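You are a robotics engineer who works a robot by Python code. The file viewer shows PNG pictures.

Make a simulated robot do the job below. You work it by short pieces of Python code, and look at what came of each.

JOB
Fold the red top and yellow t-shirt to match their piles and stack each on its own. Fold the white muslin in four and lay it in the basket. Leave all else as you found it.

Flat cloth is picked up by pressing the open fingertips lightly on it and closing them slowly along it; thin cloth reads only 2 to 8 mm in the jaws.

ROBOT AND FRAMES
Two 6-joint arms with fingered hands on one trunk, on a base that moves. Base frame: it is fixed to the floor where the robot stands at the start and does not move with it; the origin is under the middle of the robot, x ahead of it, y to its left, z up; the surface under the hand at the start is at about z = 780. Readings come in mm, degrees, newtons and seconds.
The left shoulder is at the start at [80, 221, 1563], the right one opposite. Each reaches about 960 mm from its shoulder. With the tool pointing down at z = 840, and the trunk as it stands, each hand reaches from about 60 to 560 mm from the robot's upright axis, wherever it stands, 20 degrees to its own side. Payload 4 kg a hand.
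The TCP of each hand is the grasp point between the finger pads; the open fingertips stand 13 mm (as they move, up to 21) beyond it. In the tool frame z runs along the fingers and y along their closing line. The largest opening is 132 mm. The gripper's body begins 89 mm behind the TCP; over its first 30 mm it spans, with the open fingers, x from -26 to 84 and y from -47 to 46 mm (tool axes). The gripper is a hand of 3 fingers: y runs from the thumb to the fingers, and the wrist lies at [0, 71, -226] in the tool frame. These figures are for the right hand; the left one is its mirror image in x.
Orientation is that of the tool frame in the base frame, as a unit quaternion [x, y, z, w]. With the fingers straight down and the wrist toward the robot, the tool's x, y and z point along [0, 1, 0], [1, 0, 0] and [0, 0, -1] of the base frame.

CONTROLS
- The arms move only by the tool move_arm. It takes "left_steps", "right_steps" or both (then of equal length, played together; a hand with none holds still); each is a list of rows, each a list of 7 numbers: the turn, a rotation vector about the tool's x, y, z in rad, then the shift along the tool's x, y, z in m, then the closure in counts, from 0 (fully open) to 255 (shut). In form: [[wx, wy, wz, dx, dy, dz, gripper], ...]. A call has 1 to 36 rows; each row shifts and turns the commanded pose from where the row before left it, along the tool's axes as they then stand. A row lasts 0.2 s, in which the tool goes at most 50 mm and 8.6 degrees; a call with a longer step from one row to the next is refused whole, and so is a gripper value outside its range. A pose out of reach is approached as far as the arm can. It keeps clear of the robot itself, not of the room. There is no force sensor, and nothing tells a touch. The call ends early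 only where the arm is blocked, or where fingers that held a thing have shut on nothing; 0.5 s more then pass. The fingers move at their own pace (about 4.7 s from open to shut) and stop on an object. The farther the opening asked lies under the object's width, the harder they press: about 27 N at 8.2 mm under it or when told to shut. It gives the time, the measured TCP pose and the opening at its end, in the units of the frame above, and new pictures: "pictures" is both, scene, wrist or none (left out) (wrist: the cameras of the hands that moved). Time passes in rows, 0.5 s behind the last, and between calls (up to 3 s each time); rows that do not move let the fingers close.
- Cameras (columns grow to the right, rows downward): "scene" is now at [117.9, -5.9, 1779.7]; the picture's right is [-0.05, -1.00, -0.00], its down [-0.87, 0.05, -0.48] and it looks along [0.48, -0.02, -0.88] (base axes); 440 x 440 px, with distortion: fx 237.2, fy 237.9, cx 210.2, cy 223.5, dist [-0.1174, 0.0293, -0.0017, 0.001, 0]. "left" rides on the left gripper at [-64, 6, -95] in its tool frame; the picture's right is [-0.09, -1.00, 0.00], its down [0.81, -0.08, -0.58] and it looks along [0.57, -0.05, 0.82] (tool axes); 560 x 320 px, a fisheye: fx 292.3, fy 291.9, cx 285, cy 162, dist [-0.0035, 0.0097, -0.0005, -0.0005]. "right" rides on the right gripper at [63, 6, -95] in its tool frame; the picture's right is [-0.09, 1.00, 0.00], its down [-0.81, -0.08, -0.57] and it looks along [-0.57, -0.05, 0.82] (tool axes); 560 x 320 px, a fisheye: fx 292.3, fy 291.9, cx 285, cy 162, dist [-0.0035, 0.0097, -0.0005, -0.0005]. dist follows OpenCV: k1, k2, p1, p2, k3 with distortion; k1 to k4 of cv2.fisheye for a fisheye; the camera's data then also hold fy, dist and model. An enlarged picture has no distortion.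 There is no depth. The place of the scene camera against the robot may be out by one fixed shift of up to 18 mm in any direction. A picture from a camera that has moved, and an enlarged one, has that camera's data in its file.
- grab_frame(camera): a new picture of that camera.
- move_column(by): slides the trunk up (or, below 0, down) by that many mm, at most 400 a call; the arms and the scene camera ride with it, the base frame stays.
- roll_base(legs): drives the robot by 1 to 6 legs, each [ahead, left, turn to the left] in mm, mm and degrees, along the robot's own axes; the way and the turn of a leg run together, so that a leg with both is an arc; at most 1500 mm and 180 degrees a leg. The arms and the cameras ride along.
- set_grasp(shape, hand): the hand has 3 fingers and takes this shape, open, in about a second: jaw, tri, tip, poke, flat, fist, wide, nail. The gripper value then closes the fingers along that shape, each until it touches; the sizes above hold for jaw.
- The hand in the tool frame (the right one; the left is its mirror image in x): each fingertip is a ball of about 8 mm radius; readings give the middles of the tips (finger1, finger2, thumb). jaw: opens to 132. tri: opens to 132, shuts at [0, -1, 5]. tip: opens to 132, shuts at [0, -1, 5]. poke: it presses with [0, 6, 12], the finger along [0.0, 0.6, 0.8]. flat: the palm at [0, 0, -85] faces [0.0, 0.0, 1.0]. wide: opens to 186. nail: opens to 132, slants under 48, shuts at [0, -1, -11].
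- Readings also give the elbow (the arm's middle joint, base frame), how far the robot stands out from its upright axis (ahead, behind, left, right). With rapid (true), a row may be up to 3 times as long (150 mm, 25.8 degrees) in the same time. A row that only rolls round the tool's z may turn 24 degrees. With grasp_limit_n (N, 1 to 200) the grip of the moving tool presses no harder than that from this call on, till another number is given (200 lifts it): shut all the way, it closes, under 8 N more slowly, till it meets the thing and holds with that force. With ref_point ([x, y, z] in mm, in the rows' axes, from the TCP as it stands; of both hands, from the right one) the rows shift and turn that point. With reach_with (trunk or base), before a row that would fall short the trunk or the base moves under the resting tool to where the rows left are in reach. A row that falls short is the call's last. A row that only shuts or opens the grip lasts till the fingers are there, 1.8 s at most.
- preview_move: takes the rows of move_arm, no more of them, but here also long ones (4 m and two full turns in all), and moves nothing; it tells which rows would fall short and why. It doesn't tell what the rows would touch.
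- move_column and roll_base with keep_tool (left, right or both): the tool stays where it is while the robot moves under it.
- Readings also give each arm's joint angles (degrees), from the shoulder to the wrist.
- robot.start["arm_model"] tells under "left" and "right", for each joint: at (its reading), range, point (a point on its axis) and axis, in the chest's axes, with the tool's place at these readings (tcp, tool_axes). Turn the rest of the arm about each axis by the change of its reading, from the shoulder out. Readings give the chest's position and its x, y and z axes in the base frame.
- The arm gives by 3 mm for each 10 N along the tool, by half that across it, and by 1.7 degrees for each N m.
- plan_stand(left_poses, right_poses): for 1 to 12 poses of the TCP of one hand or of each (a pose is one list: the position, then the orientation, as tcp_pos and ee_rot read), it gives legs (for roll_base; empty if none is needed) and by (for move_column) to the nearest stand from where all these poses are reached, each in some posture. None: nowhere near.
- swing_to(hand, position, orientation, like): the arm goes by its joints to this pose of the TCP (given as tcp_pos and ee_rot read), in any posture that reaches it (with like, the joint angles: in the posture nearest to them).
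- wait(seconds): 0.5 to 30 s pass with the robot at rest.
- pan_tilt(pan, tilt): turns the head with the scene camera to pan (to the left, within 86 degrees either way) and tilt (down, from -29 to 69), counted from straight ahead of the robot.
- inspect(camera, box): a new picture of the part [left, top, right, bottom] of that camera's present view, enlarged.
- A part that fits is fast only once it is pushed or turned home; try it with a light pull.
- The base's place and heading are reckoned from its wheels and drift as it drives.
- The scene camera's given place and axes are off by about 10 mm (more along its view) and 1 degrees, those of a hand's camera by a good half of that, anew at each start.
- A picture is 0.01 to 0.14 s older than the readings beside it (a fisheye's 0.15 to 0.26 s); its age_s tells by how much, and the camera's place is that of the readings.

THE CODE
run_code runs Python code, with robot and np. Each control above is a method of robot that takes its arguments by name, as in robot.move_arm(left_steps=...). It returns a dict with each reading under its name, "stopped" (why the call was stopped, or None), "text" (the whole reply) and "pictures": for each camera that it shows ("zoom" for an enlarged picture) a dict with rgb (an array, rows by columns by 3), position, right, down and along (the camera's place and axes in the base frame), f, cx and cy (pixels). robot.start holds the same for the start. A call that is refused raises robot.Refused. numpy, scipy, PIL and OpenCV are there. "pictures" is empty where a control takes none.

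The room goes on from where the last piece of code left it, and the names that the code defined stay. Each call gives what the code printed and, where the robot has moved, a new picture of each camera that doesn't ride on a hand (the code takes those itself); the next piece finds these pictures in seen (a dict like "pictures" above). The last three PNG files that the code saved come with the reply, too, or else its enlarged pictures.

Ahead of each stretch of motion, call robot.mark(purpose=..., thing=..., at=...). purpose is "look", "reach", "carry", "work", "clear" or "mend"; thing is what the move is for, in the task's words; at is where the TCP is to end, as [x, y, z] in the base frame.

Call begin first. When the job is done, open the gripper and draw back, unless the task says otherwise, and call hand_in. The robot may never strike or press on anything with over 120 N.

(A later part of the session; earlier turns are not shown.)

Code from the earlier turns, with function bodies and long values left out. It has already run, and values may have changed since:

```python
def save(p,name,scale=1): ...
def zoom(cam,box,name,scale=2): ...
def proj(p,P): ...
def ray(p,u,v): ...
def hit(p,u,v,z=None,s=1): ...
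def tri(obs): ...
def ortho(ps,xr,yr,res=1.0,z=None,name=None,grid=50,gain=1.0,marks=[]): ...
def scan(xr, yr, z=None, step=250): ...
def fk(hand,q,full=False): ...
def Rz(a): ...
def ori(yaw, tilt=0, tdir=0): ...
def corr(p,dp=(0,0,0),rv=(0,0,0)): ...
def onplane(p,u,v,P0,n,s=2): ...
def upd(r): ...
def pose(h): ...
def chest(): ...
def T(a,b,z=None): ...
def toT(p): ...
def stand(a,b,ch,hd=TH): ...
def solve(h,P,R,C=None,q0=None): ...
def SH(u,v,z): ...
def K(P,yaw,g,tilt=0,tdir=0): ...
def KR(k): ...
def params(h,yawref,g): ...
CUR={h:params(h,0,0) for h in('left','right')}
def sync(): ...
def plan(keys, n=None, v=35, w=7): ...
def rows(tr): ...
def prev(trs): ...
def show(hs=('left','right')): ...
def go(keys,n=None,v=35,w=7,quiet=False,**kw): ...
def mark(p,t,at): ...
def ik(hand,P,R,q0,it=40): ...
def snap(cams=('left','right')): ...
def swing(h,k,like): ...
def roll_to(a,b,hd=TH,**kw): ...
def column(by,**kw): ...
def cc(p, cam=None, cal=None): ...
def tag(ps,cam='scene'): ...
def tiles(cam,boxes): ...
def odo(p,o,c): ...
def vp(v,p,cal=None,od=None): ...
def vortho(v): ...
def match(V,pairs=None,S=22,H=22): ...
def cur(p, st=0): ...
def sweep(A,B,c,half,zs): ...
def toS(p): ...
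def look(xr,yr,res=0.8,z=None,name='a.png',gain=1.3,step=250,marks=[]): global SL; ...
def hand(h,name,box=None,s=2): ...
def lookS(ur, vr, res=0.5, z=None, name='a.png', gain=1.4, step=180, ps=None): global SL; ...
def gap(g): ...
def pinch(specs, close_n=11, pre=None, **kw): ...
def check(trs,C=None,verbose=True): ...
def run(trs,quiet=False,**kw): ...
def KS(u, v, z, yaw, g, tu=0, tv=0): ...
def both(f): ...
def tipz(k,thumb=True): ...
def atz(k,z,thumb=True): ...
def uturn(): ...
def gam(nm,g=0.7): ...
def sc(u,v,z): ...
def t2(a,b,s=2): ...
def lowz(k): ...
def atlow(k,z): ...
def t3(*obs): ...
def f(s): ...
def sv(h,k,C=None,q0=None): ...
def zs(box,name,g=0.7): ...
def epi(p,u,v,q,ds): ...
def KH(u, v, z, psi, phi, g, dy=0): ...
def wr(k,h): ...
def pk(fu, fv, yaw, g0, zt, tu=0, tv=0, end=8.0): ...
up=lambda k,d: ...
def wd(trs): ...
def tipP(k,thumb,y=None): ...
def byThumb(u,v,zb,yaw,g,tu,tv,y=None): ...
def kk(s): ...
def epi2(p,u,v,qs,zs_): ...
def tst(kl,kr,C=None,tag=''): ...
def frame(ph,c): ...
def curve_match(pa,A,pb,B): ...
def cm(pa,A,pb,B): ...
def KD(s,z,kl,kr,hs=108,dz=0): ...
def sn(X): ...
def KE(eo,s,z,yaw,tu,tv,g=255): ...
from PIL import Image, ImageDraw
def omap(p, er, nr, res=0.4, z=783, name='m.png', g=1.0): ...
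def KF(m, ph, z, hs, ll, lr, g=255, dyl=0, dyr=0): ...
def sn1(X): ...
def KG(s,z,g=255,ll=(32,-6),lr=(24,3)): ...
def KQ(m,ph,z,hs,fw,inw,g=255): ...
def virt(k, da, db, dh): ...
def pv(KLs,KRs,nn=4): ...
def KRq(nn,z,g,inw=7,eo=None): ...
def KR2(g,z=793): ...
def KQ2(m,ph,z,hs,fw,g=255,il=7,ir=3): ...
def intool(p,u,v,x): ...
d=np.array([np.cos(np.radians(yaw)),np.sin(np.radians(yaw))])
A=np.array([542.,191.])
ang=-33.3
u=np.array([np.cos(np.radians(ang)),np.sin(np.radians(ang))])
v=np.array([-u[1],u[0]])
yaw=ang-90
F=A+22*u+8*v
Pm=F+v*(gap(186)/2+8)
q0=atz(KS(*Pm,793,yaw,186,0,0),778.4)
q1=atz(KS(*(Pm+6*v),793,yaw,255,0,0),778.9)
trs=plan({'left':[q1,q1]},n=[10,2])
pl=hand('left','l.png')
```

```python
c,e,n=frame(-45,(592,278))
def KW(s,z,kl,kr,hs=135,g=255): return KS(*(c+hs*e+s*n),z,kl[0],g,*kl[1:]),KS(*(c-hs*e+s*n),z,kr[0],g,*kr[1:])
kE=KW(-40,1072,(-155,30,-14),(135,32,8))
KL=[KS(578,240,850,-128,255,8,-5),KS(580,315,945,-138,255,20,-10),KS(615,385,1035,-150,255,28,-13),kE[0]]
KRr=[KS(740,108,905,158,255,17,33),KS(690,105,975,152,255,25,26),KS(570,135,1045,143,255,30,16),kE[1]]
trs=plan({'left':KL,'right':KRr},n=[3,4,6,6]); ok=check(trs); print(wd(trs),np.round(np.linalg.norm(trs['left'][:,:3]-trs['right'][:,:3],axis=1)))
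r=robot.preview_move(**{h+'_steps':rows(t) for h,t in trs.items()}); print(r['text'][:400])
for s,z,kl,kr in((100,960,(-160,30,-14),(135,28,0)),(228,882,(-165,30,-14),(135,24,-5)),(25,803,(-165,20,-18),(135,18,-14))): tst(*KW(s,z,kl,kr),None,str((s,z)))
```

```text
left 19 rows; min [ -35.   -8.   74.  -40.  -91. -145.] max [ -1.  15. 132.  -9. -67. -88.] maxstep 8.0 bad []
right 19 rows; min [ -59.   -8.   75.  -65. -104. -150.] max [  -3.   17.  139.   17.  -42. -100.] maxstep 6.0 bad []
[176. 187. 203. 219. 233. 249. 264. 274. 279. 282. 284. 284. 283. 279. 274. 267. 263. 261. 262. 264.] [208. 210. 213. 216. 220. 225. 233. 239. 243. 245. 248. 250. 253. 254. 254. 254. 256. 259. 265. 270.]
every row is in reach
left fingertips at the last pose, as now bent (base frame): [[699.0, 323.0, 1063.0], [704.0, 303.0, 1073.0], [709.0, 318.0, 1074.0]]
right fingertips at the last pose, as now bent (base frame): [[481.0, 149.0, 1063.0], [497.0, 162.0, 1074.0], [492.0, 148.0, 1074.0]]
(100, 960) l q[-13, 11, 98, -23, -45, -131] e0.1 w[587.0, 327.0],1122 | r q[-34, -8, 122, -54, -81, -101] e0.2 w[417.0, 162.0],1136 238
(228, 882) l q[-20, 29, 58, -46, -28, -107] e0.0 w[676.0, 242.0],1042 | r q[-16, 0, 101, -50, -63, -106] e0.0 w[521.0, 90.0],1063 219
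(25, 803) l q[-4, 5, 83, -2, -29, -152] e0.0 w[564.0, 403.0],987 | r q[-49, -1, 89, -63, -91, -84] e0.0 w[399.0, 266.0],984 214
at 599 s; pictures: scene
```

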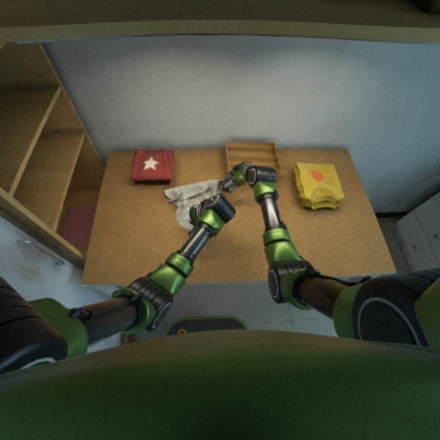

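```python
mark('work','white muslin',KL[-1]); run(trs); robot.wait(seconds=0.5)
pl=hand('left','l.png'); pr=hand('right','r.png'); zS=zs([100,150,260,310],'zs.png',0.7)
```

```text
left pos [703.2, 314.7, 1072.9] cmd [ 705.4  313.5 1072.  -162.4   27.9  -17.7  255. ] w 6.5 tips [[-11.9, 6.0, 3.0], [12.9, 9.4, 3.9], [-0.3, -2.6, -1.3]] q [-1.0, 1.7, 0.0, 130.4, -8.2, -67.1, -145.8]
right pos [492.2, 153.8, 1073.2] cmd [ 491.5  148.8 1072.   127.6   32.8    3.8  255. ] w 6.1 tips [[11.8, 5.9, 2.4], [-11.9, 6.0, 4.1], [0.6, -3.2, -0.8]] q [-59.9, -3.4, 0.0, 137.2, -66.0, -104.6, -100.2]
base [101.6, 197.1, -7.4] chest [106.1, 196.6, 1409.9] t 603.2
at 605 s; pictures: scene, l.png, r.png, zs.png
```

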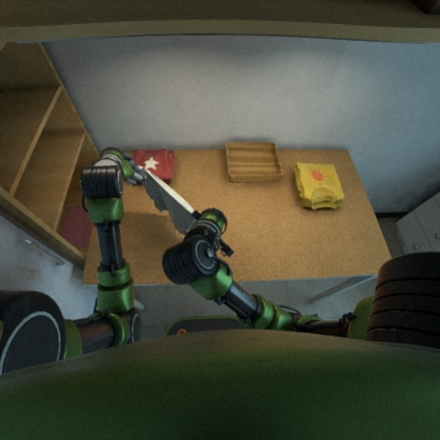

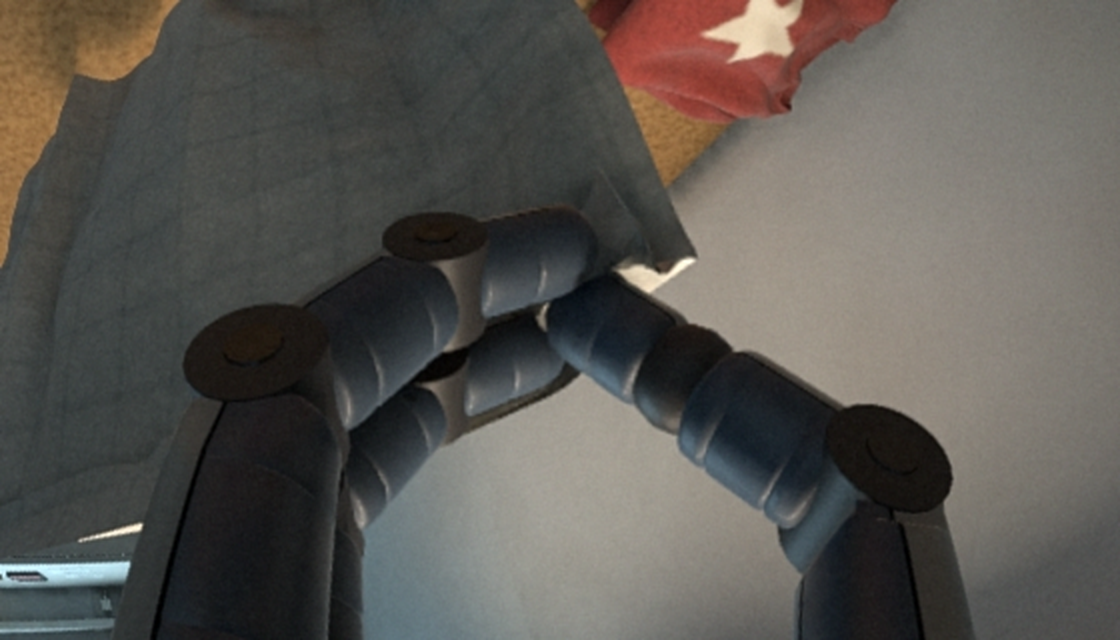

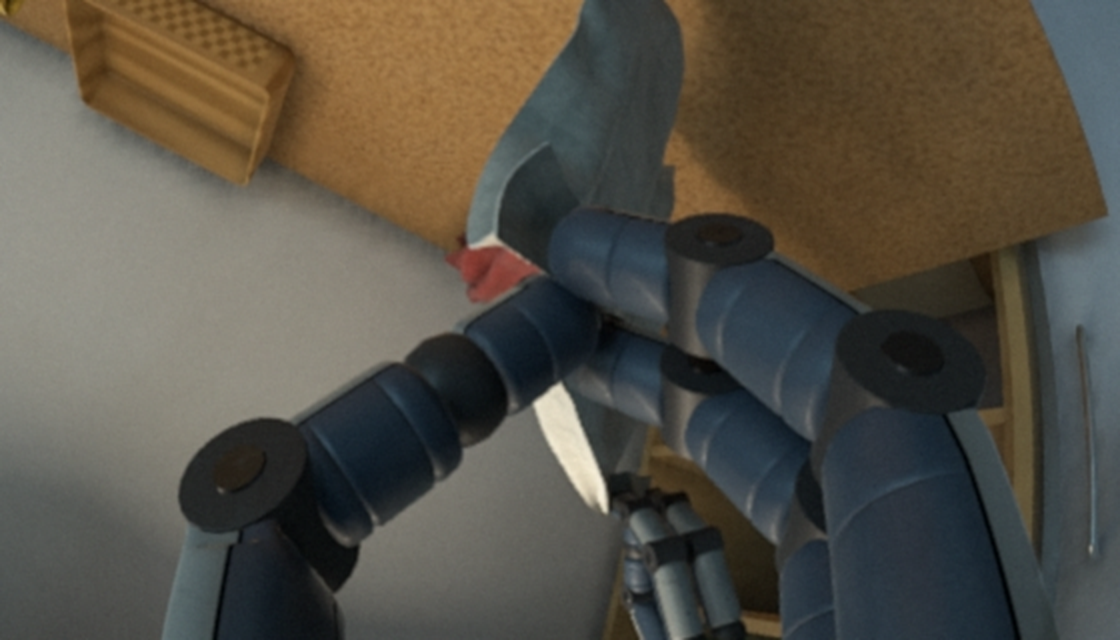

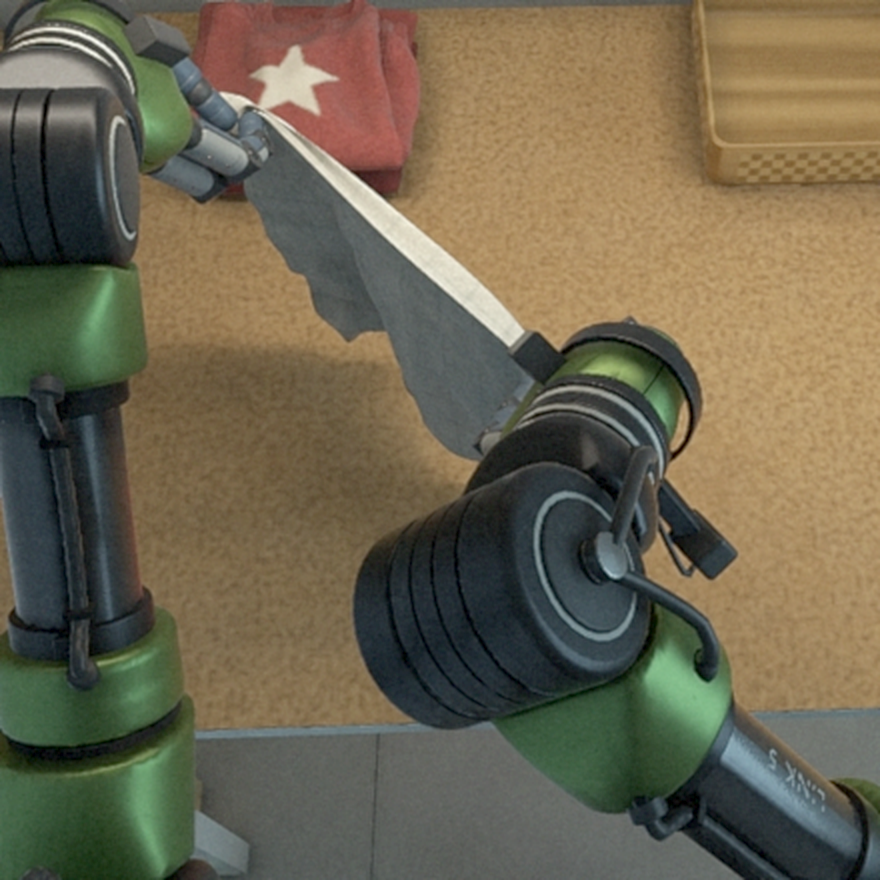

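```python
ks=[KW(-26,1036,(-156,30,-14),(135,31,7),130),KW(25,996,(-158,30,-14),(135,30,4),130),KW(95,952,(-161,30,-14),(135,28,0),130),KW(165,912,(-164,30,-14),(135,26,-3),130),KW(232,882,(-166,30,-14),(135,24,-5),130)]
trs=plan({'left':[k[0] for k in ks],'right':[k[1] for k in ks]},n=[3,3,4,4,4]); ok=check(trs); print(wd(trs))
if ok:
    mark('work','white muslin',ks[-1][0]); run(trs)
    pl=hand('left','l.png'); pr=hand('right','r.png'); zS=zs([125,150,265,290],'zs.png',0.75)
```

```text
left 18 rows; min [ -20.    0.   57.  -47.  -67. -145.] max [  -2.   29.  129.   -9.  -27. -106.] maxstep 6.0 bad []
right 18 rows; min [ -58.   -9.  100.  -65. -104. -106.] max [-15.   1. 138. -50. -63. -96.] maxstep 3.0 bad []
[264. 261. 256. 250. 246. 244. 241. 238. 235. 231. 228. 225. 223. 220. 218. 215. 213. 211. 210.]
left pos [866.6, 95.9, 883.2] cmd [ 867.4   94.9  882.  -173.4   27.9  -17.7  255. ] w 5.9 tips [[-12.2, 5.5, 2.5], [12.4, 6.9, 3.5], [-0.3, -2.6, -1.3]] q [-20.3, 27.6, 0.0, 60.0, -46.0, -27.8, -107.8]
right pos [661.2, -61.3, 884.4] cmd [661.4 -63.7 882.  127.6  23.2  -8.  255. ] w 6.1 tips [[11.8, 5.9, 2.4], [-12.3, 5.3, 2.8], [0.6, -3.2, -0.8]] q [-16.2, 0.1, 0.0, 101.4, -50.5, -63.5, -106.1]
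base [101.6, 197.1, -7.4] chest [107.5, 195.1, 1409.9] t 609.8
at 610 s; pictures: scene, l.png, r.png, zs.png
```

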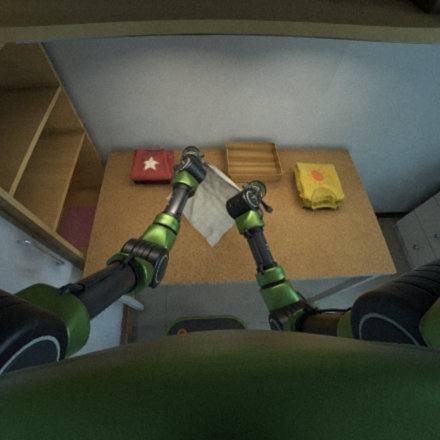

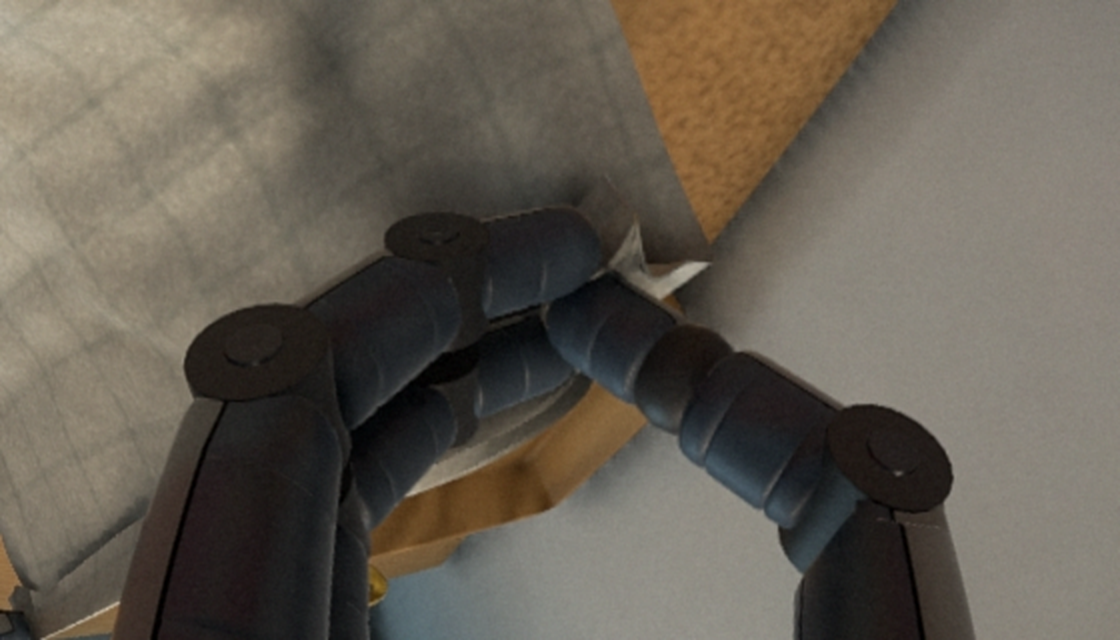

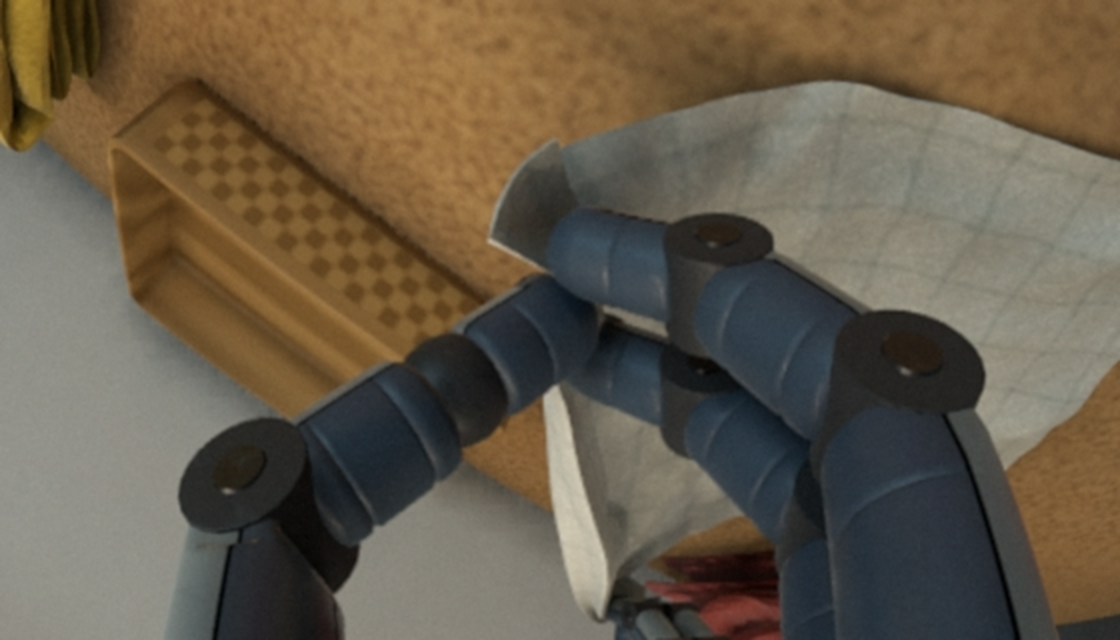

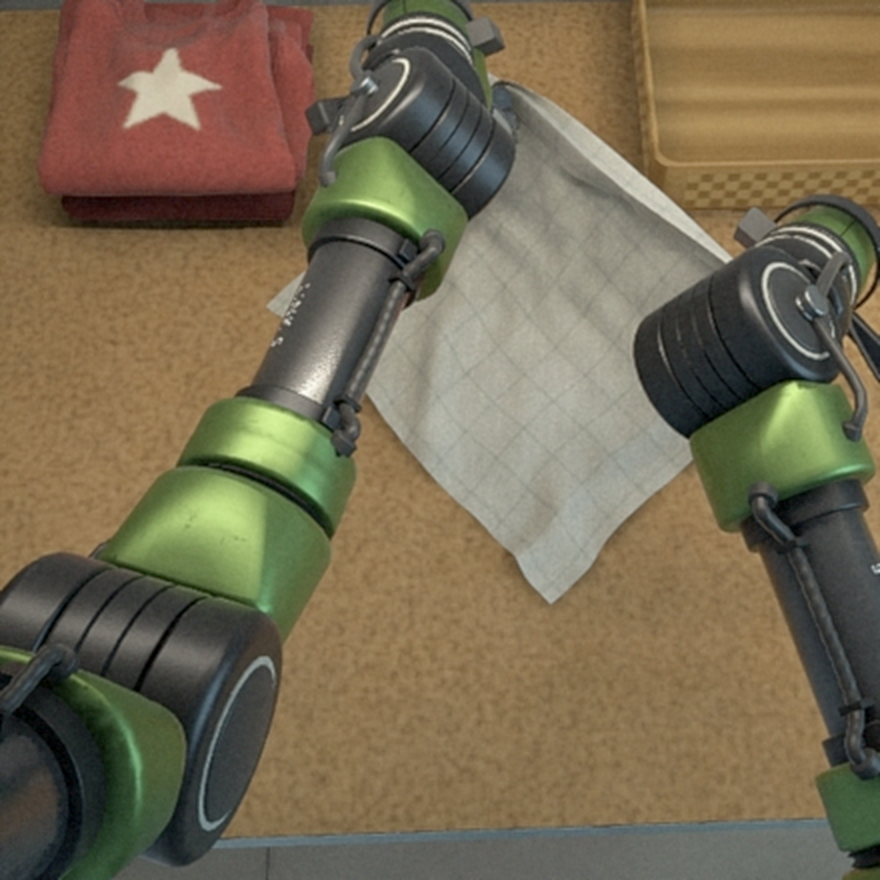

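```python
for uv in [(267,306),(370,398),(410,448),(450,490),(510,549),(551,604),(620,525),(690,466),(303,272)]: print(uv,sn(hit(zS,*uv,782,2)))
print('r',[sn(hit(pr,*uv,782,2)) for uv in [(1120,362),(1075,415),(1008,470),(1120,160),(1000,120)]])
print(sn(pose('left')[0]),sn(pose('right')[0]))
zS2=zs([195,155,255,215],'zs.png',0.75)
```

```text
(267, 306) [170.0, 53.0, 782.0]
(370, 398) [64.0, 49.0, 782.0]
(410, 448) [17.0, 40.0, 782.0]
(450, 490) [-25.0, 35.0, 782.0]
(510, 549) [-83.0, 31.0, 782.0]
(551, 604) [-128.0, 20.0, 782.0]
(620, 525) [-125.0, 92.0, 782.0]
(690, 466) [-131.0, 157.0, 782.0]
(303, 272) [173.0, 90.0, 782.0]
r [[-34.0, 30.0, 782.0], [8.0, 31.0, 782.0], [66.0, 40.0, 782.0], [-124.0, 83.0, 782.0], [-126.0, 130.0, 782.0]]
[130.0, 231.0, 883.0] [-129.0, 230.0, 884.0]
at 610 s; pictures: zs.png
```

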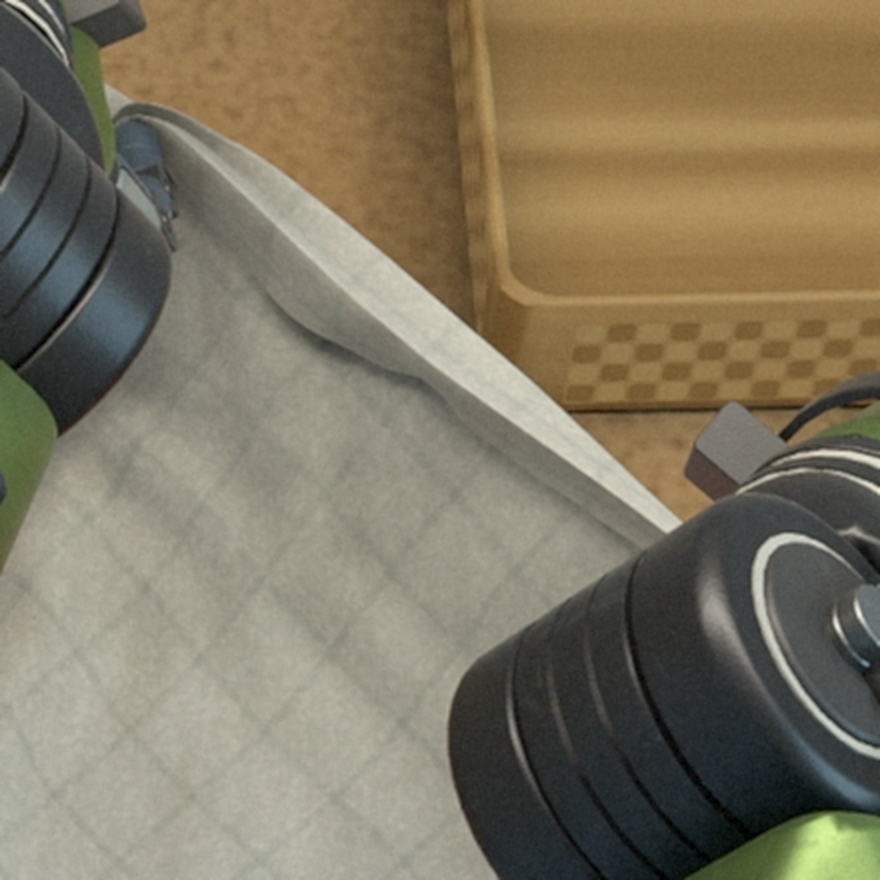

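```python
def KV(s,z,kl,kr,t,g=255):
    # t: share of the final sideways shift and skew
    return KE(130+17*t,s+15.5*t,z,*kl,g),KE(-128+18*t,s-15.5*t,z,*kr,g)
ks=[KV(228,864,(-169,27,-13),(134,22,-5),0.3),KV(188,872,(-173,22,-11),(132,18,-5),0.6),KV(146,860,(-177,16,-8),(130,13,-4),0.85),KV(117,830,(-179,8,-4),(129,6,-2),1),KV(102,799,(-180,1,0),(128,1,0),1)]
trs=plan({'left':[k[0] for k in ks],'right':[k[1] for k in ks]},n=[2,3,3,3,3]); ok=check(trs); print(wd(trs),np.round(np.linalg.norm(trs['left'][:,:3]-trs['right'][:,:3],axis=1)))
if ok:
    mark('work','white muslin',ks[-1][0]); run(trs)
    pl=hand('left','l.png'); pr=hand('right','r.png'); zS=zs([135,160,255,280],'zs.png',0.75)
```

```text
left 14 rows; min [ -20.   25.   49.  -47.  -42. -160.] max [ -13.   32.   65.  -12.  -25. -107.] maxstep 9.0 bad []
right 14 rows; min [ -29.    1.   87.  -51.  -86. -106.] max [-15.   7. 100. -40. -63. -98.] maxstep 4.0 bad []
[210. 209. 208. 206. 206. 205. 205. 204. 204. 204. 203. 203. 203. 204. 205.] [260. 260. 258. 256. 257. 258. 258. 258. 258. 259. 259. 259. 259. 259. 259.]
left pos [811.0, 197.6, 801.6] cmd [ 811.   196.   799.  -187.4    1.    -0.1  255. ] w 5.7 tips [[-11.2, 5.3, 1.4], [12.6, 6.0, 3.1], [-0.1, -2.7, 0.1]] q [-13.3, 30.5, 0.0, 52.5, -12.9, -43.0, -160.3]
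right pos [588.3, 65.8, 800.5] cmd [588.5  63.8 799.  120.6   1.   -0.1 255. ] w 5.9 tips [[11.8, 5.9, 2.4], [-12.3, 5.3, 2.8], [0.6, -3.2, -0.8]] q [-29.8, 6.3, 0.0, 87.4, -40.4, -86.8, -98.1]
base [101.6, 197.1, -7.4] chest [106.8, 195.8, 1410.0] t 613.3
at 613 s; pictures: scene, l.png, r.png, zs.png
```

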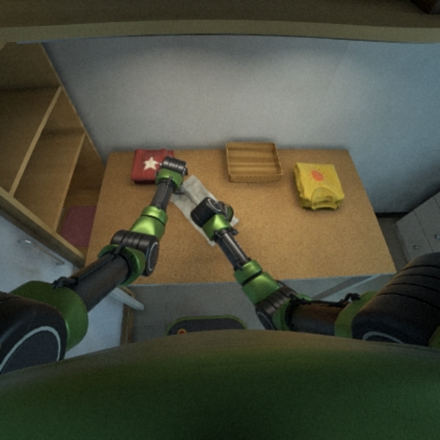

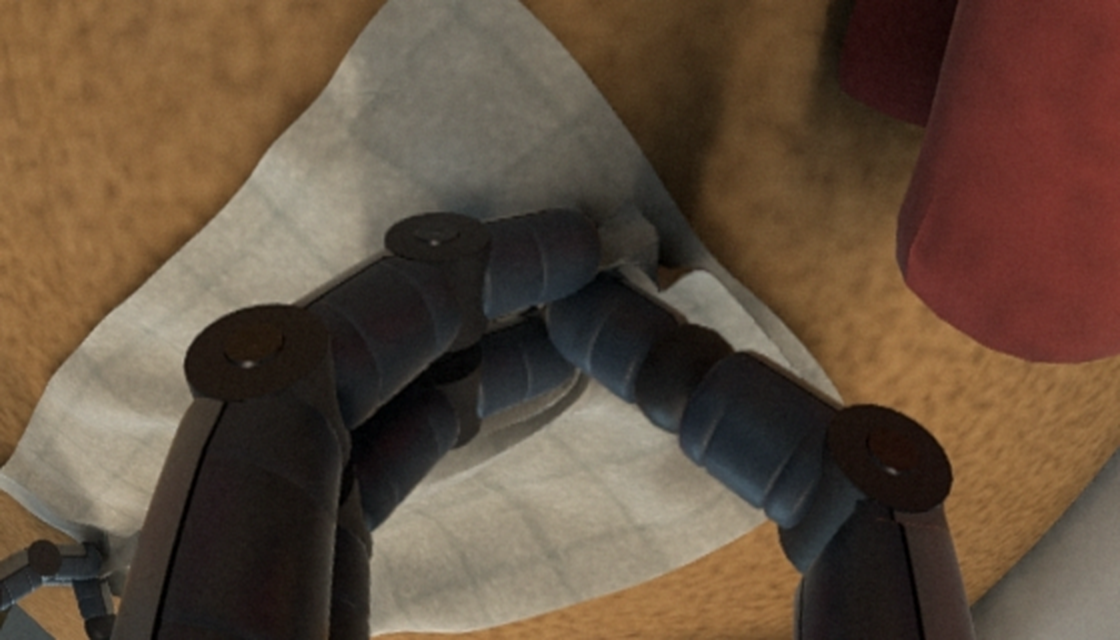

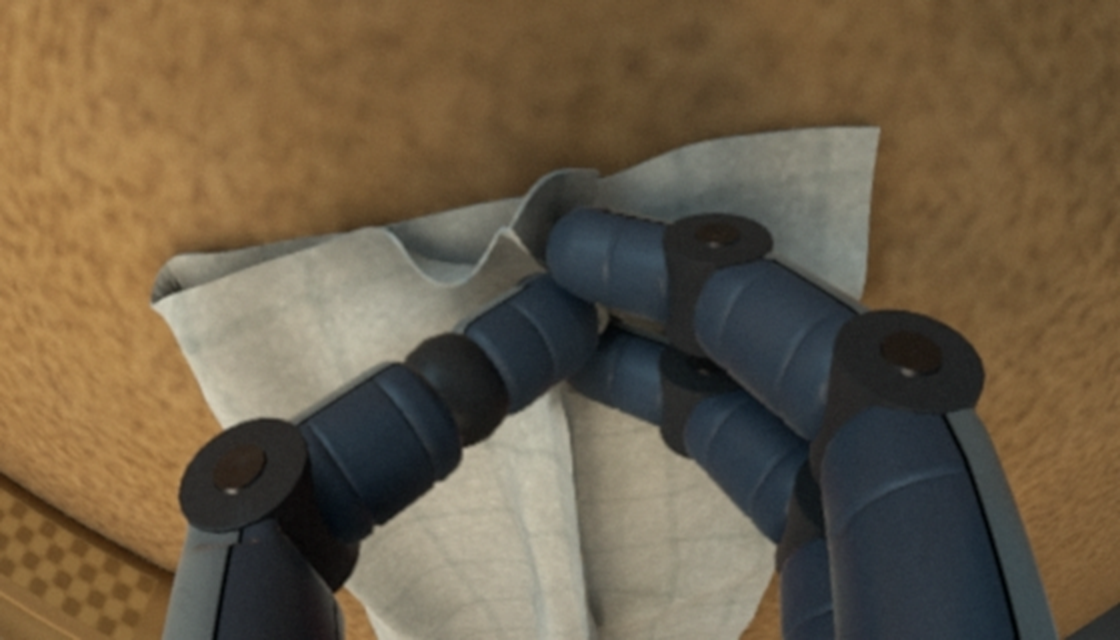

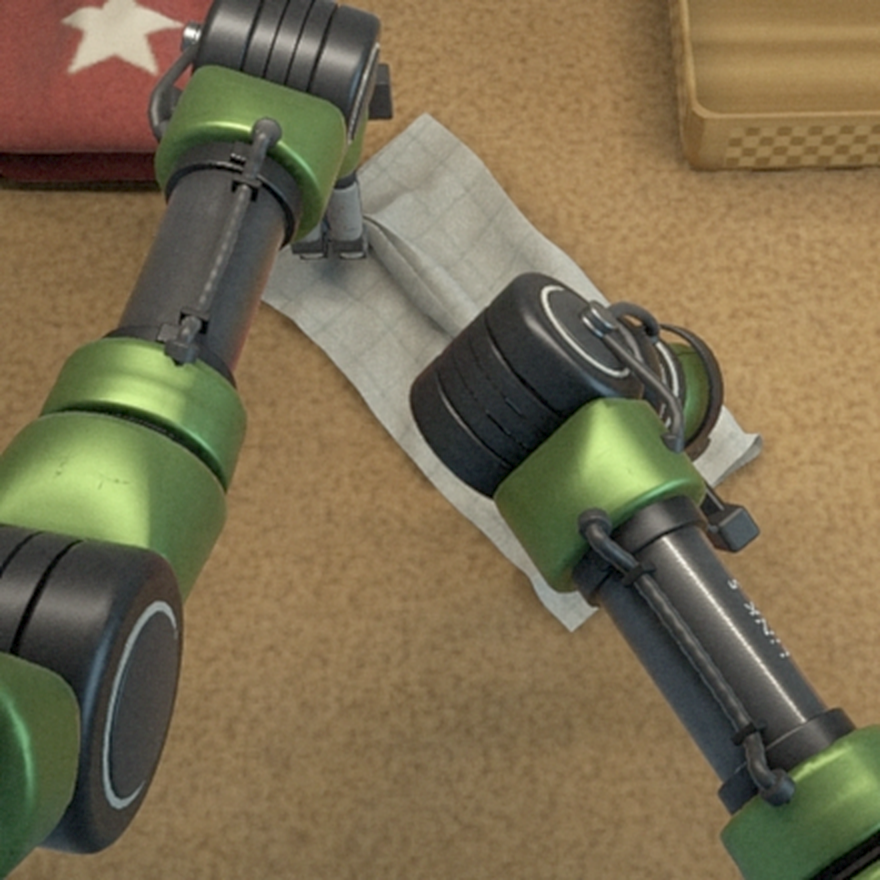

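```python
show()
print(CUR)
```

```text
left pos [811.0, 197.6, 801.6] cmd [ 811.   196.   799.  -187.4    1.    -0.1  255. ] w 5.7 tips [[-11.2, 5.3, 1.4], [12.6, 6.0, 3.1], [-0.1, -2.7, 0.1]] q [-13.3, 30.5, 0.0, 52.5, -12.9, -43.0, -160.3]
right pos [588.3, 65.8, 800.5] cmd [588.5  63.8 799.  120.6   1.   -0.1 255. ] w 5.9 tips [[11.8, 5.9, 2.4], [-12.3, 5.3, 2.8], [0.6, -3.2, -0.8]] q [-29.8, 6.3, 0.0, 87.4, -40.4, -86.8, -98.1]
base [101.6, 197.1, -7.4] chest [106.8, 195.8, 1410.0] t 613.3
{'left': array([ 811.03313831,  196.03489597,  799.        , -187.4       ,    0.99167116,   -0.1287956 ,  255.        ]), 'right': array([588.50019989,  63.78856779, 799.        , 120.6       ,   0.99167116,  -0.1287956 , 255.        ])}
at 613 s; pictures: none, as the robot has not moved
```

```python
pl=hand('left','l.png'); pr=hand('right','r.png')
zS=zs([100,110,320,330],'s.png')
```

```text
at 613 s; pictures: l.png, r.png, s.png
```

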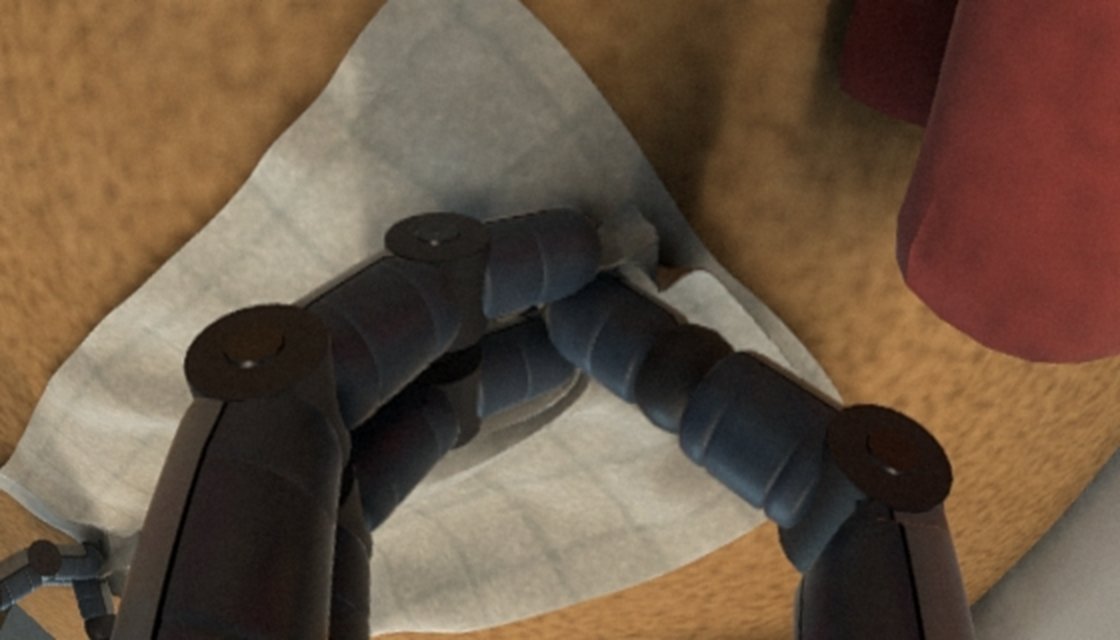

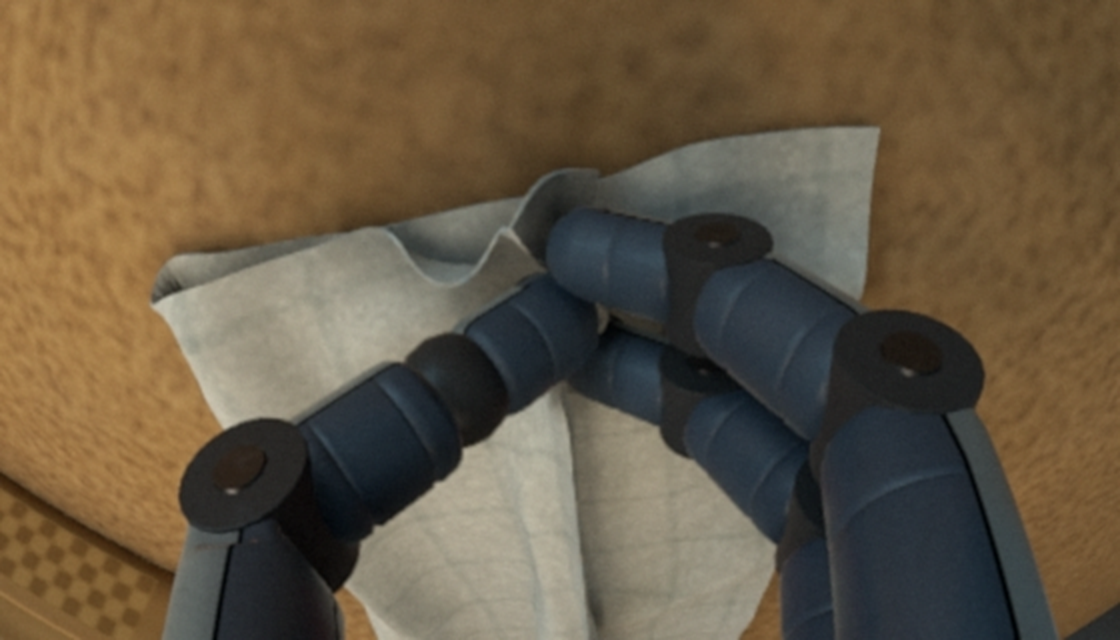

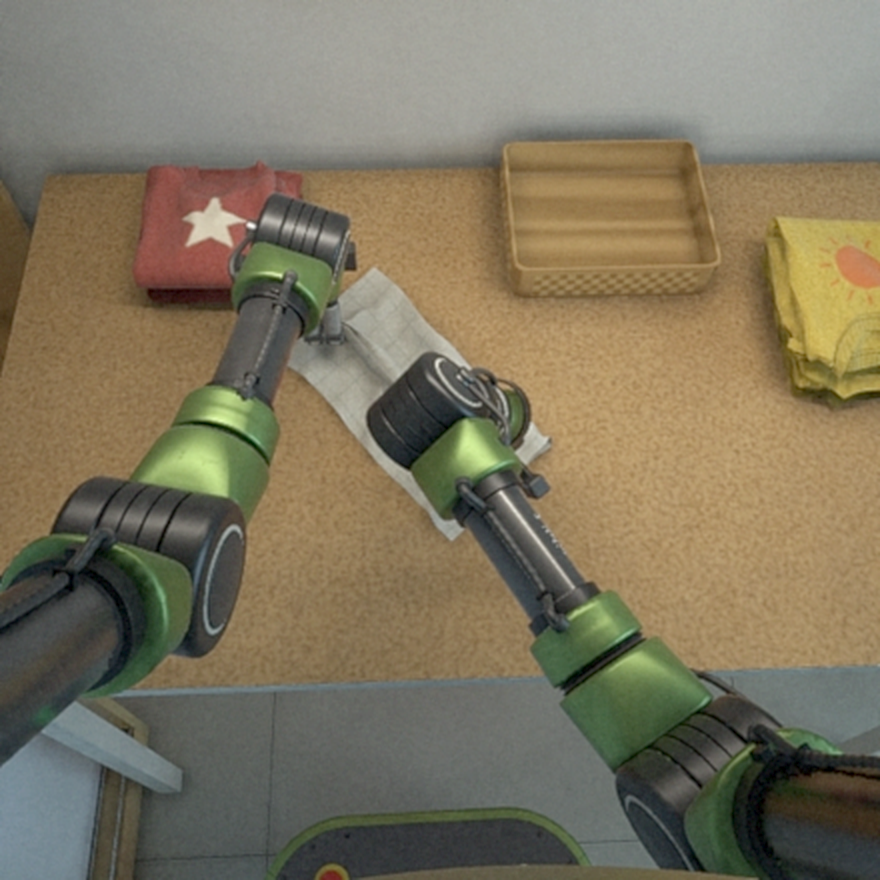

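```python
zl=hand('left','l.png',[220,60,400,240],1); gam('l.png',0.6)
zr=hand('right','r.png',[200,60,380,320],1); gam('r.png',0.6)
zS=zs([165,170,255,250],'s.png',0.9)
```

```text
at 613 s; pictures: l.png, r.png, s.png
```

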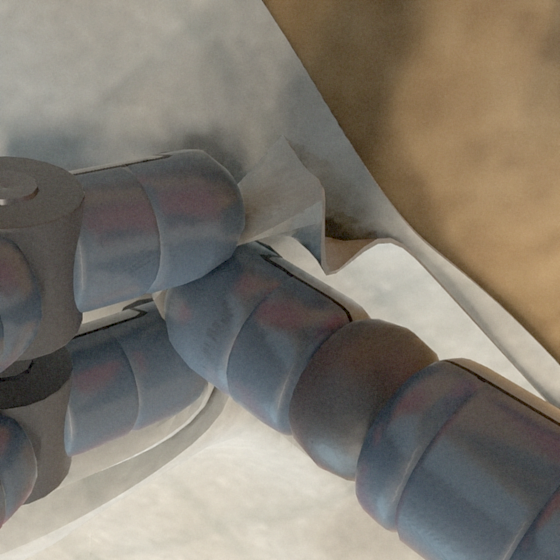

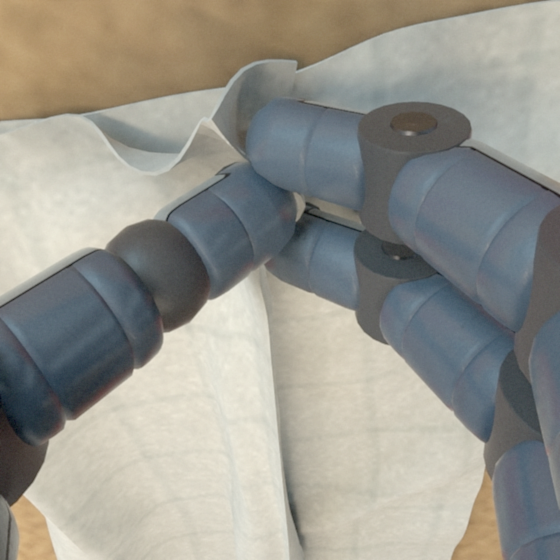

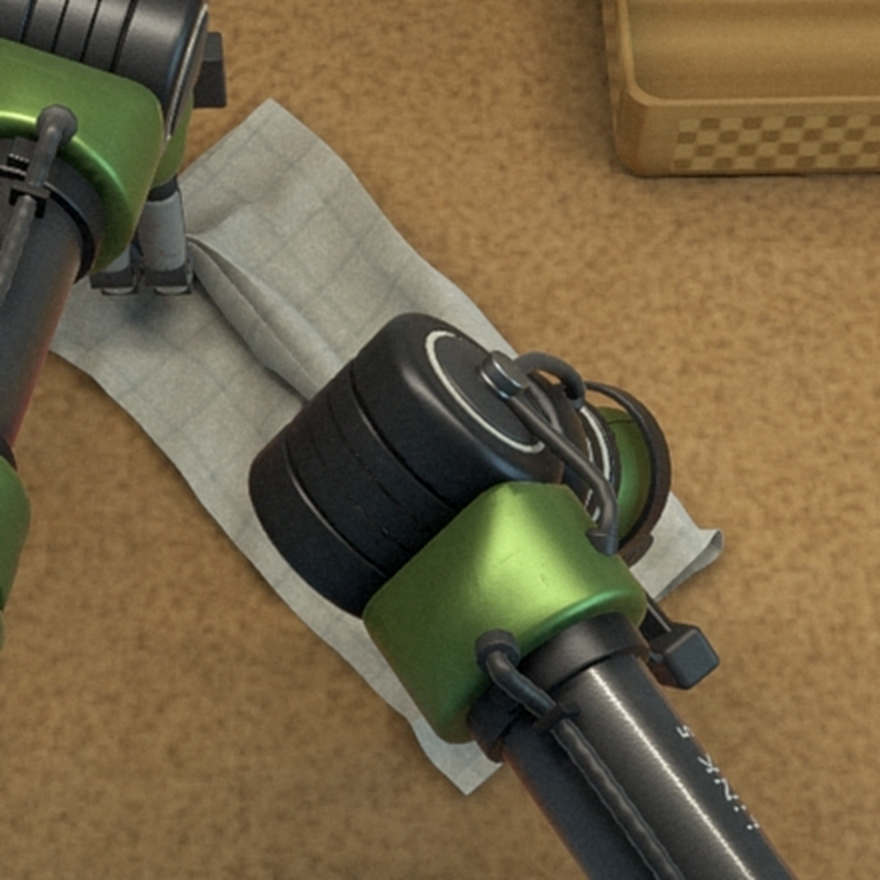

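```python
nn=np.array([np.cos(np.radians(-51)),np.sin(np.radians(-51))])
def fpos(k,y=None,x=0):
    y=gap(k[6])/2+8 if y is None else y
    return k[:3]+KR(k)@np.array([x,y,5.])
def byF(F,zb,yaw,g,tu,tv,y=None):
    k=KS(F[0],F[1],800,yaw,g,tu,tv); k[:3]+=SH(F[0],F[1],zb+8)-fpos(k,y); return k
FL=toS(fpos(CUR['left'],5.7)); FR=toS(fpos(CUR['right'],5.7)); print(FL,FR,tipz(CUR['left'],False))
FL1=FL+11*nn; FR1=FR+8*nn
uR=-np.array([np.cos(np.radians(128)),np.sin(np.radians(128))])
KL=[byF(FL+9*nn,783,-180,255,3,0,5.7),byF(FL1,780,-180,255,5,0,5.7),byF(FL1,780,-180,236,9,0),byF(FL1,780,-180,208,15,0)]
KRr=[byF(FR+6*nn,783,128,255,*(3*uR),5.7),byF(FR1,780,128,255,*(5*uR),5.7),byF(FR1,780,128,236,*(9*uR)),byF(FR1,780,128,208,*(15*uR))]
trs=plan({'left':KL,'right':KRr},[3,2,4,4]); print(check(trs),wd(trs))
for k in KL+KRr: print(np.round(k,1),round(tipz(k),1),round(tipz(k,False),1))
```

```text
[773.4 298.9] [572.  143.5] 785.8611422727198
left 13 rows; min [ -15.   27.   47.  -26.  -42. -160.] max [ -13.   33.   53.  -13.  -29. -148.] maxstep 2.0 bad []
right 13 rows; min [-33.   7.  82. -55. -86. -98.] max [-29.   7.  86. -40. -85. -92.] maxstep 2.0 bad []
True [205. 203. 200. 197. 194. 191. 189. 188. 187. 185. 183. 180. 177. 175.]
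[ 815.6  188.4  796.3 -187.4    3.    -0.4  255. ] 784.5 782.9
[ 816.4  186.8  793.5 -187.4    5.    -0.6  255. ] 782.0 779.8
[ 823.1  185.9  795.  -187.4    8.9   -1.2  236. ] 784.8 780.0
[ 829.3  185.1  798.  -187.4   14.9   -1.9  208. ] 791.2 780.0
[591.6  58.8 796.3 120.6   1.5  -2.6 255. ] 784.5 782.9
[592.6  57.3 793.5 120.6   2.5  -4.3 255. ] 782.0 779.8
[596.   51.5 795.  120.6   4.6  -7.7 236. ] 784.8 780.0
[599.2  46.2 798.  120.6   7.6 -12.9 208. ] 791.2 780.0
at 613 s; pictures: none, as the robot has not moved
```

```python
mark('work','white muslin',KRr[-1])
run(trs)
pl=hand('left','l.png',[160,0,480,320],1); gam('l.png',0.7)
pr=hand('right','r.png',[140,0,460,320],1); gam('r.png',0.7)
zS=zs([165,170,255,250],'s.png',0.9)
```

```text
left pos [829.6, 186.5, 800.9] cmd [ 829.3  185.1  798.  -187.4   14.9   -1.9  208. ] w 26.2 tips [[-12.3, 22.2, 4.8], [11.7, 23.5, 5.0], [0.5, -21.3, 3.7]] q [-14.9, 25.7, 0.0, 55.9, -25.1, -29.6, -149.0]
right pos [598.2, 47.6, 800.0] cmd [599.2  46.2 798.  120.6   7.6 -12.9 208. ] w 24.7 tips [[11.8, 21.2, 5.1], [-12.1, 20.6, 5.1], [0.2, -20.2, 4.2]] q [-34.1, 6.5, 0.0, 82.9, -55.0, -86.4, -91.5]
base [101.6, 197.1, -7.4] chest [106.4, 195.9, 1409.9] t 616.8
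at 617 s; pictures: scene, l.png, r.png, s.png
```

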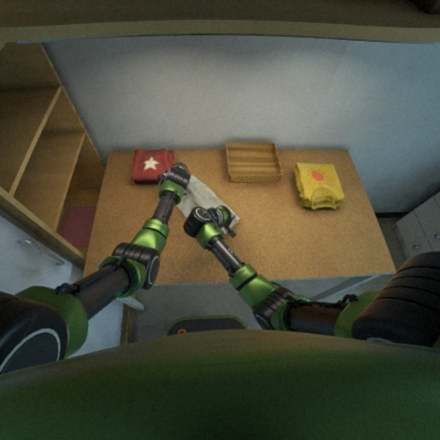

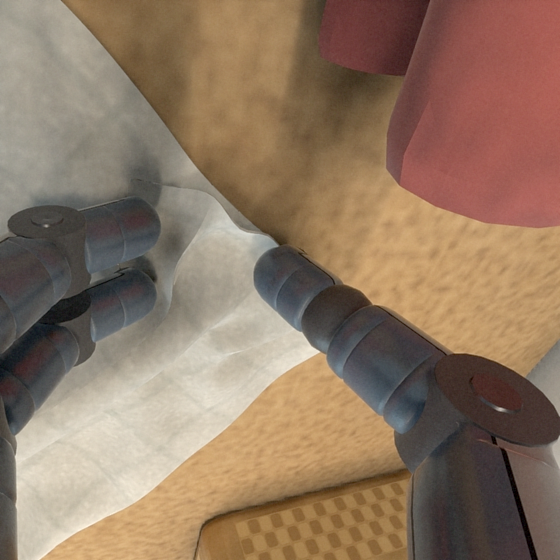

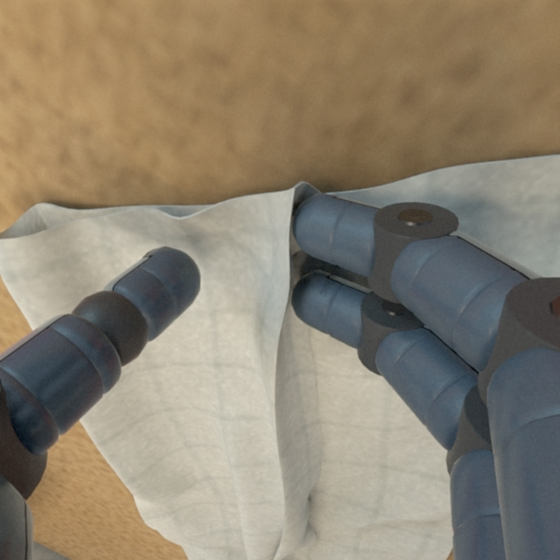

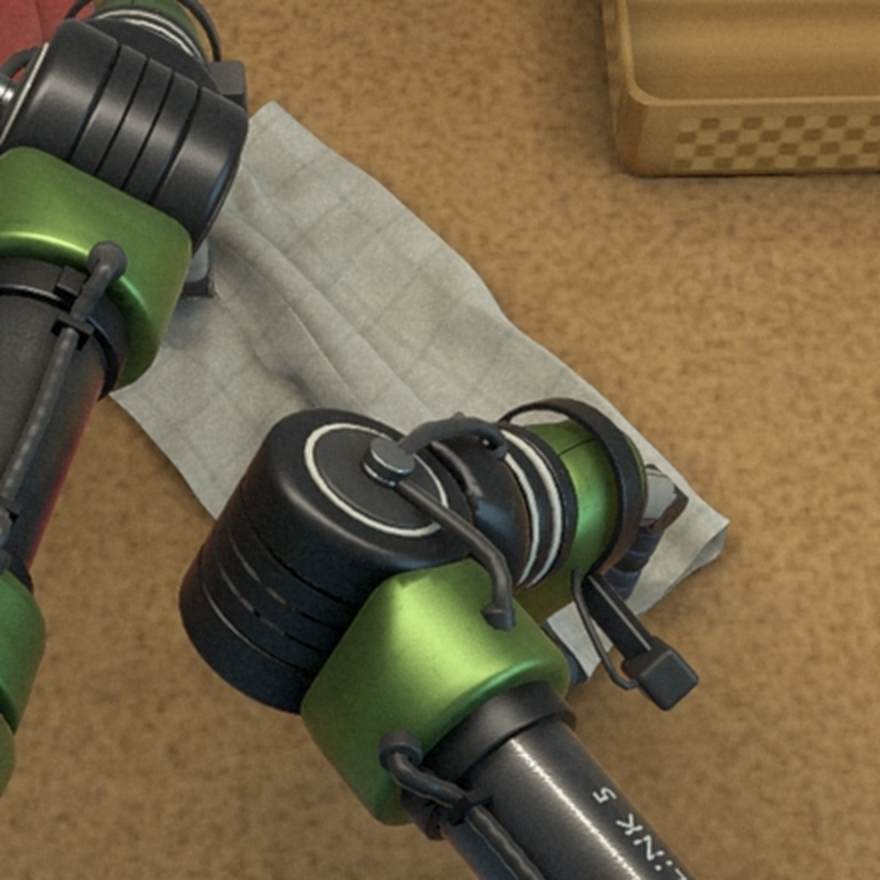

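```python
zl=hand('left','l.png',[190,70,330,210],1); gam('l.png',0.7)
zr=hand('right','r.png',[270,80,410,220],1); gam('r.png',0.55)
pl=hand('left','l2.png'); pr=hand('right','r2.png')
omap(pr,(-180,200),(0,240),0.4,784,'m.png',0.8)
a=Image.open('l.png'); b=Image.open('r.png'); I=Image.new('RGB',(1120,560)); I.paste(a,(0,0)); I.paste(b,(560,0)); I.save('lr.png')
omap(pl,(-180,200),(0,240),0.4,784,'m2.png',0.8)
for h in CUR:
    print(h,[sn(fpos(CUR[h],None,x)) for x in(-12,12)])
```

```text
left [[150.0, 116.0, 788.0], [133.0, 133.0, 788.0]]
right [[-98.0, 90.0, 788.0], [-122.0, 87.0, 788.0]]
at 617 s; pictures: m.png, lr.png, m2.png
```

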